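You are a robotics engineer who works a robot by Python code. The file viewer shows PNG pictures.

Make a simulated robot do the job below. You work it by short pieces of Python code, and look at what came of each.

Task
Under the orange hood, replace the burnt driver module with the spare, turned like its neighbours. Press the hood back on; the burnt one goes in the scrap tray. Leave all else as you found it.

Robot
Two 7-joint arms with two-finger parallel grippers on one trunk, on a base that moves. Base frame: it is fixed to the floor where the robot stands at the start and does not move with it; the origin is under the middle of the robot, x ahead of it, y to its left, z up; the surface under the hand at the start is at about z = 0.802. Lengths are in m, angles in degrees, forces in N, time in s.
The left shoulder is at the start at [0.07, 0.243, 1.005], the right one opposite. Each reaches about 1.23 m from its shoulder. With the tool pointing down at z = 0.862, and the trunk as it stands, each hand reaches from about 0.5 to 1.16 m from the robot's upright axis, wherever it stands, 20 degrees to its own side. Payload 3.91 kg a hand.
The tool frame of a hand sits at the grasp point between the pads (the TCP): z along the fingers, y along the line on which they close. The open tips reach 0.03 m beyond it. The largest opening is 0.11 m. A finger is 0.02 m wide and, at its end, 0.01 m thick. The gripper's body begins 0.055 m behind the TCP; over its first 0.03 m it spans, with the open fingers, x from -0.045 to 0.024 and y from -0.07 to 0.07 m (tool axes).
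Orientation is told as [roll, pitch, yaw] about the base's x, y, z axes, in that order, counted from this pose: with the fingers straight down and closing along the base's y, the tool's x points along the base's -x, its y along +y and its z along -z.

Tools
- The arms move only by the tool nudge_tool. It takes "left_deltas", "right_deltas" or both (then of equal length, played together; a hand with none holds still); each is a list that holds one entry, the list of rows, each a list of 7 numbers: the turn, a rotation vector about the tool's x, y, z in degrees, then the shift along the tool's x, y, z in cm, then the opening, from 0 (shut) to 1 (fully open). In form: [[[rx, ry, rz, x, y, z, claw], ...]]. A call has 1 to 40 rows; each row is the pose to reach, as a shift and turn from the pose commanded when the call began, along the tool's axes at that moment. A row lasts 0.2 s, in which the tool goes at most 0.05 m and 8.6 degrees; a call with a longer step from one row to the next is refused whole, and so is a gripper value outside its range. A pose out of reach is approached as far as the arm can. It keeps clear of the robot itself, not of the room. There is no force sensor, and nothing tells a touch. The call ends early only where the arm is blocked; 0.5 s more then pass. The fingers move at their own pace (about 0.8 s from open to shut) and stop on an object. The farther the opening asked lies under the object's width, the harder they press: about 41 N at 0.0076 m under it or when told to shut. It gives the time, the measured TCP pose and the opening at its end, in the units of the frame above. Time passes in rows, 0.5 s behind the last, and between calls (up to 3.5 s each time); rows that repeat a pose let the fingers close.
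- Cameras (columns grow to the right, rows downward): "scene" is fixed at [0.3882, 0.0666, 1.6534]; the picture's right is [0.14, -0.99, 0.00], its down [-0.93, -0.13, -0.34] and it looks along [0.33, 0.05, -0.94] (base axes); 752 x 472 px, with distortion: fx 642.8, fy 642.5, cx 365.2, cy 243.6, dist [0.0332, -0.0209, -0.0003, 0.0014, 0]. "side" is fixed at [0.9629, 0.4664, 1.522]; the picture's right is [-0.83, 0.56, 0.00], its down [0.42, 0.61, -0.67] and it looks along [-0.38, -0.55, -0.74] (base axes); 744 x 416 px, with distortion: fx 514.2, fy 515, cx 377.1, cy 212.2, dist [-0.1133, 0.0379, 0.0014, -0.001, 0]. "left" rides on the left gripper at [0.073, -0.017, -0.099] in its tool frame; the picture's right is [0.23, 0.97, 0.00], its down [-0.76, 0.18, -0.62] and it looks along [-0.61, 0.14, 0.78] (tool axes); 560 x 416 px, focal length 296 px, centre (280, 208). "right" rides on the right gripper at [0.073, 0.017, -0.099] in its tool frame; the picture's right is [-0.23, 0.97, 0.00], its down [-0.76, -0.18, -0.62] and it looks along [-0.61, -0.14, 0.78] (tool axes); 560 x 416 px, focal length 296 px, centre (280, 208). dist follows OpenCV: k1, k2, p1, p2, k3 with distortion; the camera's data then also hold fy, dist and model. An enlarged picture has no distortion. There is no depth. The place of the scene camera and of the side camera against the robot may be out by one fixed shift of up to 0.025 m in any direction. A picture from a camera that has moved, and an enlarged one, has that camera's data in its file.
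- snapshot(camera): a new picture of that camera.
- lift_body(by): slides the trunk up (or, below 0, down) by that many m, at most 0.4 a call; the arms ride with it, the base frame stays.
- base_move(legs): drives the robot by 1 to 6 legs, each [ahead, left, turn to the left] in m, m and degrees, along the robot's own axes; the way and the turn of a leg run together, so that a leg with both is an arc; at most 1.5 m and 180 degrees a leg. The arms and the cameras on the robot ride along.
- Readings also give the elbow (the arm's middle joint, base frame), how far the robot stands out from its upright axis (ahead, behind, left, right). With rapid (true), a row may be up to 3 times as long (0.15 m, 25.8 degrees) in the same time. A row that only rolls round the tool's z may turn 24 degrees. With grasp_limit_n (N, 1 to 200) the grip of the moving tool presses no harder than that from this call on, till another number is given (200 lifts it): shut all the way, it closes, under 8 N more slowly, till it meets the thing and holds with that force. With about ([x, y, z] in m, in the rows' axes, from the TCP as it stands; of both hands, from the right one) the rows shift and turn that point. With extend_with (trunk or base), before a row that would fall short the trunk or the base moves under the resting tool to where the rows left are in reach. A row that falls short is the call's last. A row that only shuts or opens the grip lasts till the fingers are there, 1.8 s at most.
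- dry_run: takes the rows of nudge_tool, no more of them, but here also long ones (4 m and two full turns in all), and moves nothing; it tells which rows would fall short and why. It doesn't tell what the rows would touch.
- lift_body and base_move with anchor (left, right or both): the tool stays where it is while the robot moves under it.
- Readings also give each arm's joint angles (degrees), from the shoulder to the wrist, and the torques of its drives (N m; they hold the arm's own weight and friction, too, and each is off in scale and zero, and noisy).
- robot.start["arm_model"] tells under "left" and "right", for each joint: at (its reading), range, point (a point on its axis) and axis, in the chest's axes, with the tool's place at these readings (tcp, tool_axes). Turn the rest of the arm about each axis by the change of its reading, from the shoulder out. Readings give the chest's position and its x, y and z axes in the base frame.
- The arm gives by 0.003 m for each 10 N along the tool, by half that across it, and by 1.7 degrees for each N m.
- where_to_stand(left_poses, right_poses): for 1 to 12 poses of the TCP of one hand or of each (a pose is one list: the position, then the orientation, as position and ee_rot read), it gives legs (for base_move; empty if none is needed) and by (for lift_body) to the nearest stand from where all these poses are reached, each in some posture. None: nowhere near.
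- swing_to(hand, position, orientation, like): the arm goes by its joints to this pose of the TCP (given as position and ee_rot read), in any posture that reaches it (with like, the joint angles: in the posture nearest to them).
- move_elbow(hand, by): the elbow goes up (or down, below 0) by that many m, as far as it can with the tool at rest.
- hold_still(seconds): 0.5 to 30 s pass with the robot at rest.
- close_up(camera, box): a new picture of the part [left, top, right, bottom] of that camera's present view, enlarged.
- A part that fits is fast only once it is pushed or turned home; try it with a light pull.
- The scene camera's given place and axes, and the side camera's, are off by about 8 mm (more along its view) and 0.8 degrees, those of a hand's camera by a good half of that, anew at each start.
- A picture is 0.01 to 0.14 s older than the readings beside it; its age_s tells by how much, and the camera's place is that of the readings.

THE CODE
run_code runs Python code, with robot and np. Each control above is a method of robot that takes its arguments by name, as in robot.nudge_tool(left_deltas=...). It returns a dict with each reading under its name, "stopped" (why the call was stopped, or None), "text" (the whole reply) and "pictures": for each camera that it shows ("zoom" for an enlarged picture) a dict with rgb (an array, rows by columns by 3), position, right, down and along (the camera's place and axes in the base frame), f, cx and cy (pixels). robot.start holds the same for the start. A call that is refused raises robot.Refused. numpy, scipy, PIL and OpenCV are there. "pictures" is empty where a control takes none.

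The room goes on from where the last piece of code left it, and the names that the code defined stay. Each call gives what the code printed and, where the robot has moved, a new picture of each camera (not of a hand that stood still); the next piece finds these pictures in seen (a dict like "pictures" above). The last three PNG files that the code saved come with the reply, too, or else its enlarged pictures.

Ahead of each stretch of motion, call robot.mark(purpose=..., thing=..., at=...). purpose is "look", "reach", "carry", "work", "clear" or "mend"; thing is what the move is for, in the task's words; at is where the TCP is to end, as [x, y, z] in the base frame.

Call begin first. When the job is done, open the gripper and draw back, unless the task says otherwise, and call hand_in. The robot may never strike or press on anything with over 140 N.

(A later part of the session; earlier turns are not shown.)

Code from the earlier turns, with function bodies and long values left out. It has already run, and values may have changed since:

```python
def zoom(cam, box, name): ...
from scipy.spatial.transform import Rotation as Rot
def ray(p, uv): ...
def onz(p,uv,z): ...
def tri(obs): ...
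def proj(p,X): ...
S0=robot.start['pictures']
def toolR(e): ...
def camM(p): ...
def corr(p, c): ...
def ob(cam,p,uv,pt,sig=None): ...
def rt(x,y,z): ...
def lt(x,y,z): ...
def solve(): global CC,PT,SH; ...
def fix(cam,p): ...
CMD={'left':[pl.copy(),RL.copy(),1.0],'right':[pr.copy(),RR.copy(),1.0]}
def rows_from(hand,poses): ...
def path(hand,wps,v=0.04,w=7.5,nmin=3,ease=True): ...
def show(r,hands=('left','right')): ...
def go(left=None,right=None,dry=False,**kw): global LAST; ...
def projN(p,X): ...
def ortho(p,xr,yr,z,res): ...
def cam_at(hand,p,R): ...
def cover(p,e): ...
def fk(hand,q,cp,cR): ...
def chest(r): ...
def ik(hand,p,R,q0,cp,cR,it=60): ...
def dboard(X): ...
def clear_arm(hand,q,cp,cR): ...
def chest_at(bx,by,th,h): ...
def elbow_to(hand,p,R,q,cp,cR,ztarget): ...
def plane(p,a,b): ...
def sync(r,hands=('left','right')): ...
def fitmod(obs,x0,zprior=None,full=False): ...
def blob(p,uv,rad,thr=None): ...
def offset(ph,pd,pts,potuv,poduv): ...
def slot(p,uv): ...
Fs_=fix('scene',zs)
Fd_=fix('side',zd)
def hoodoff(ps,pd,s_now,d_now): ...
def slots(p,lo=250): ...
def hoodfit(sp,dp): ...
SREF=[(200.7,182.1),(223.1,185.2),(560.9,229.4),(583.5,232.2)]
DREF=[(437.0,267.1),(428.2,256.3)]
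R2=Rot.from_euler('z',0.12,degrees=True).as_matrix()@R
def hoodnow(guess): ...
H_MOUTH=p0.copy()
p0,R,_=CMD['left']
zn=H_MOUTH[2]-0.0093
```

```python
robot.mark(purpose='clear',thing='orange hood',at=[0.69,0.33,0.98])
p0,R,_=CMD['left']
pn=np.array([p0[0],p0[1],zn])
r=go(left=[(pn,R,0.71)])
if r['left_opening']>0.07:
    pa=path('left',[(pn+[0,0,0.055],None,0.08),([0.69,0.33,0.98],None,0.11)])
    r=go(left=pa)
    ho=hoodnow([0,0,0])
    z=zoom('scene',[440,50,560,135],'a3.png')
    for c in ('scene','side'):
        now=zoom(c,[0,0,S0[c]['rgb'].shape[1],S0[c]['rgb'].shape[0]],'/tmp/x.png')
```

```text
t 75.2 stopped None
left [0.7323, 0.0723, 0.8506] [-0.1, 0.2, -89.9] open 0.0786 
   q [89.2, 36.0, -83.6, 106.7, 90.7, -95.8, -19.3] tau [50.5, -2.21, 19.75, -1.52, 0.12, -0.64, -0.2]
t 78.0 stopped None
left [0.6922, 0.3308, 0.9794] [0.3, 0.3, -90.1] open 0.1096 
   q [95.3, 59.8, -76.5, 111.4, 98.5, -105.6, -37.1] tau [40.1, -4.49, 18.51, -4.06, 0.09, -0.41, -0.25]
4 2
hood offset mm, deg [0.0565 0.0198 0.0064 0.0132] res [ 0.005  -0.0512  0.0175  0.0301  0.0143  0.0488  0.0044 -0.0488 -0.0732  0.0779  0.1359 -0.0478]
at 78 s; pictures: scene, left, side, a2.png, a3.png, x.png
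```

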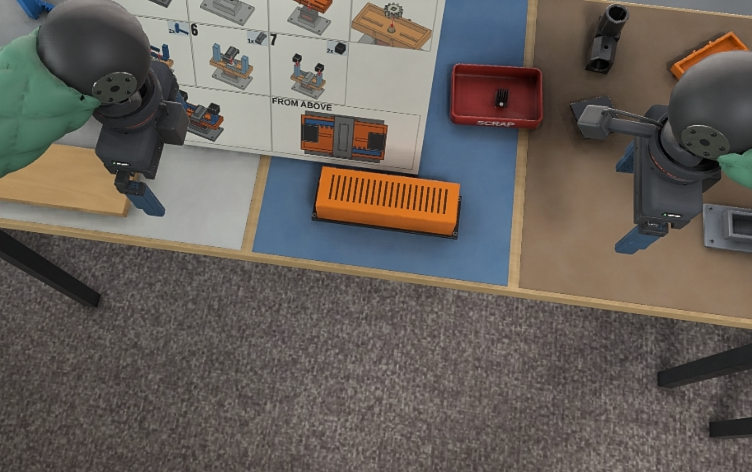

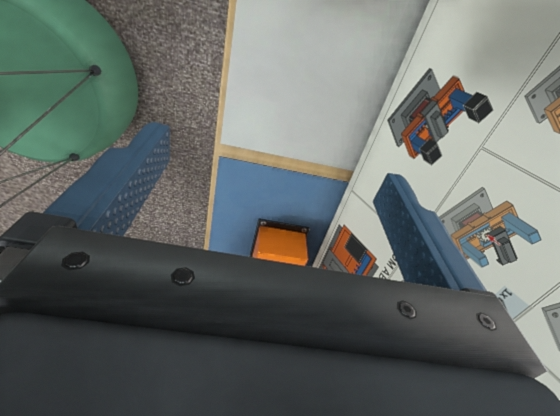

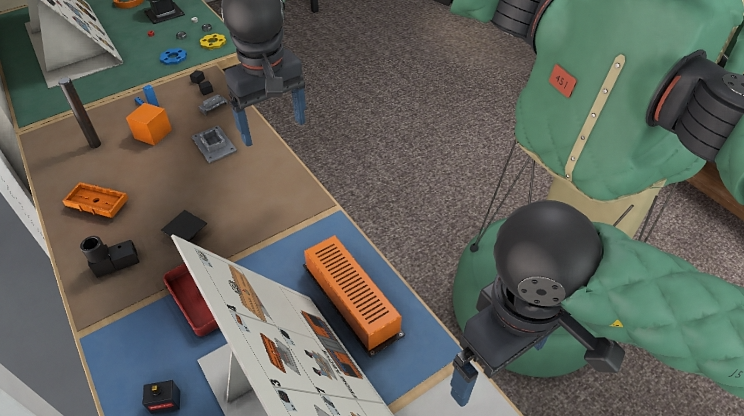

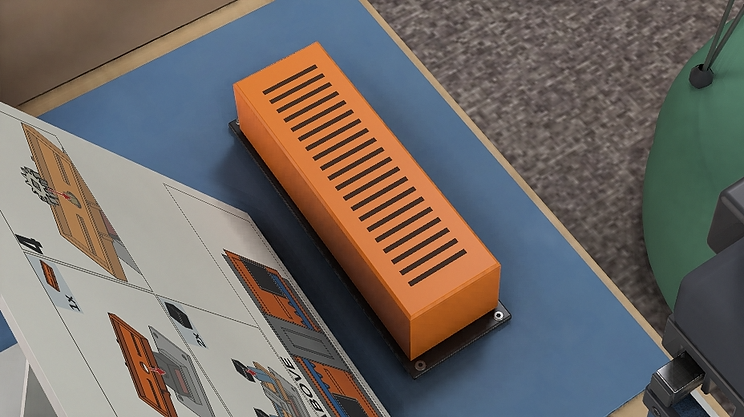

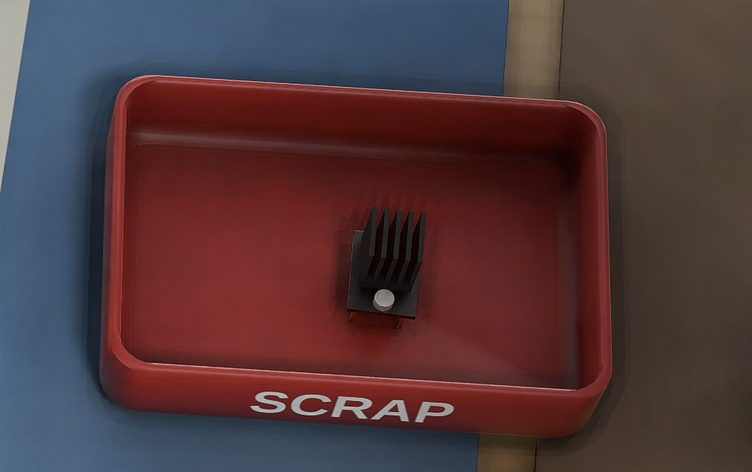

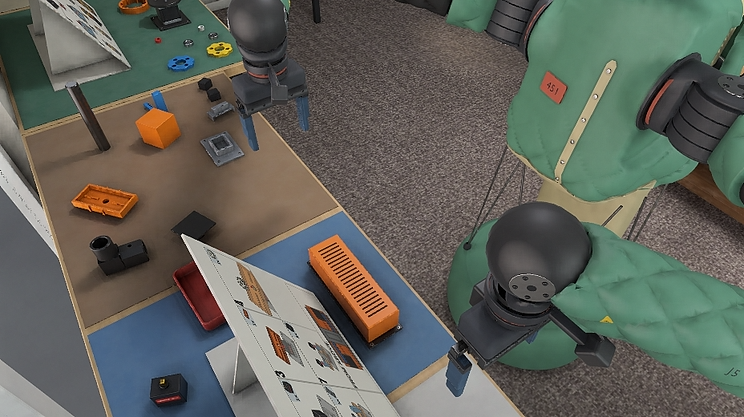

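Request:
hand_in()

```text
Handed in.
```

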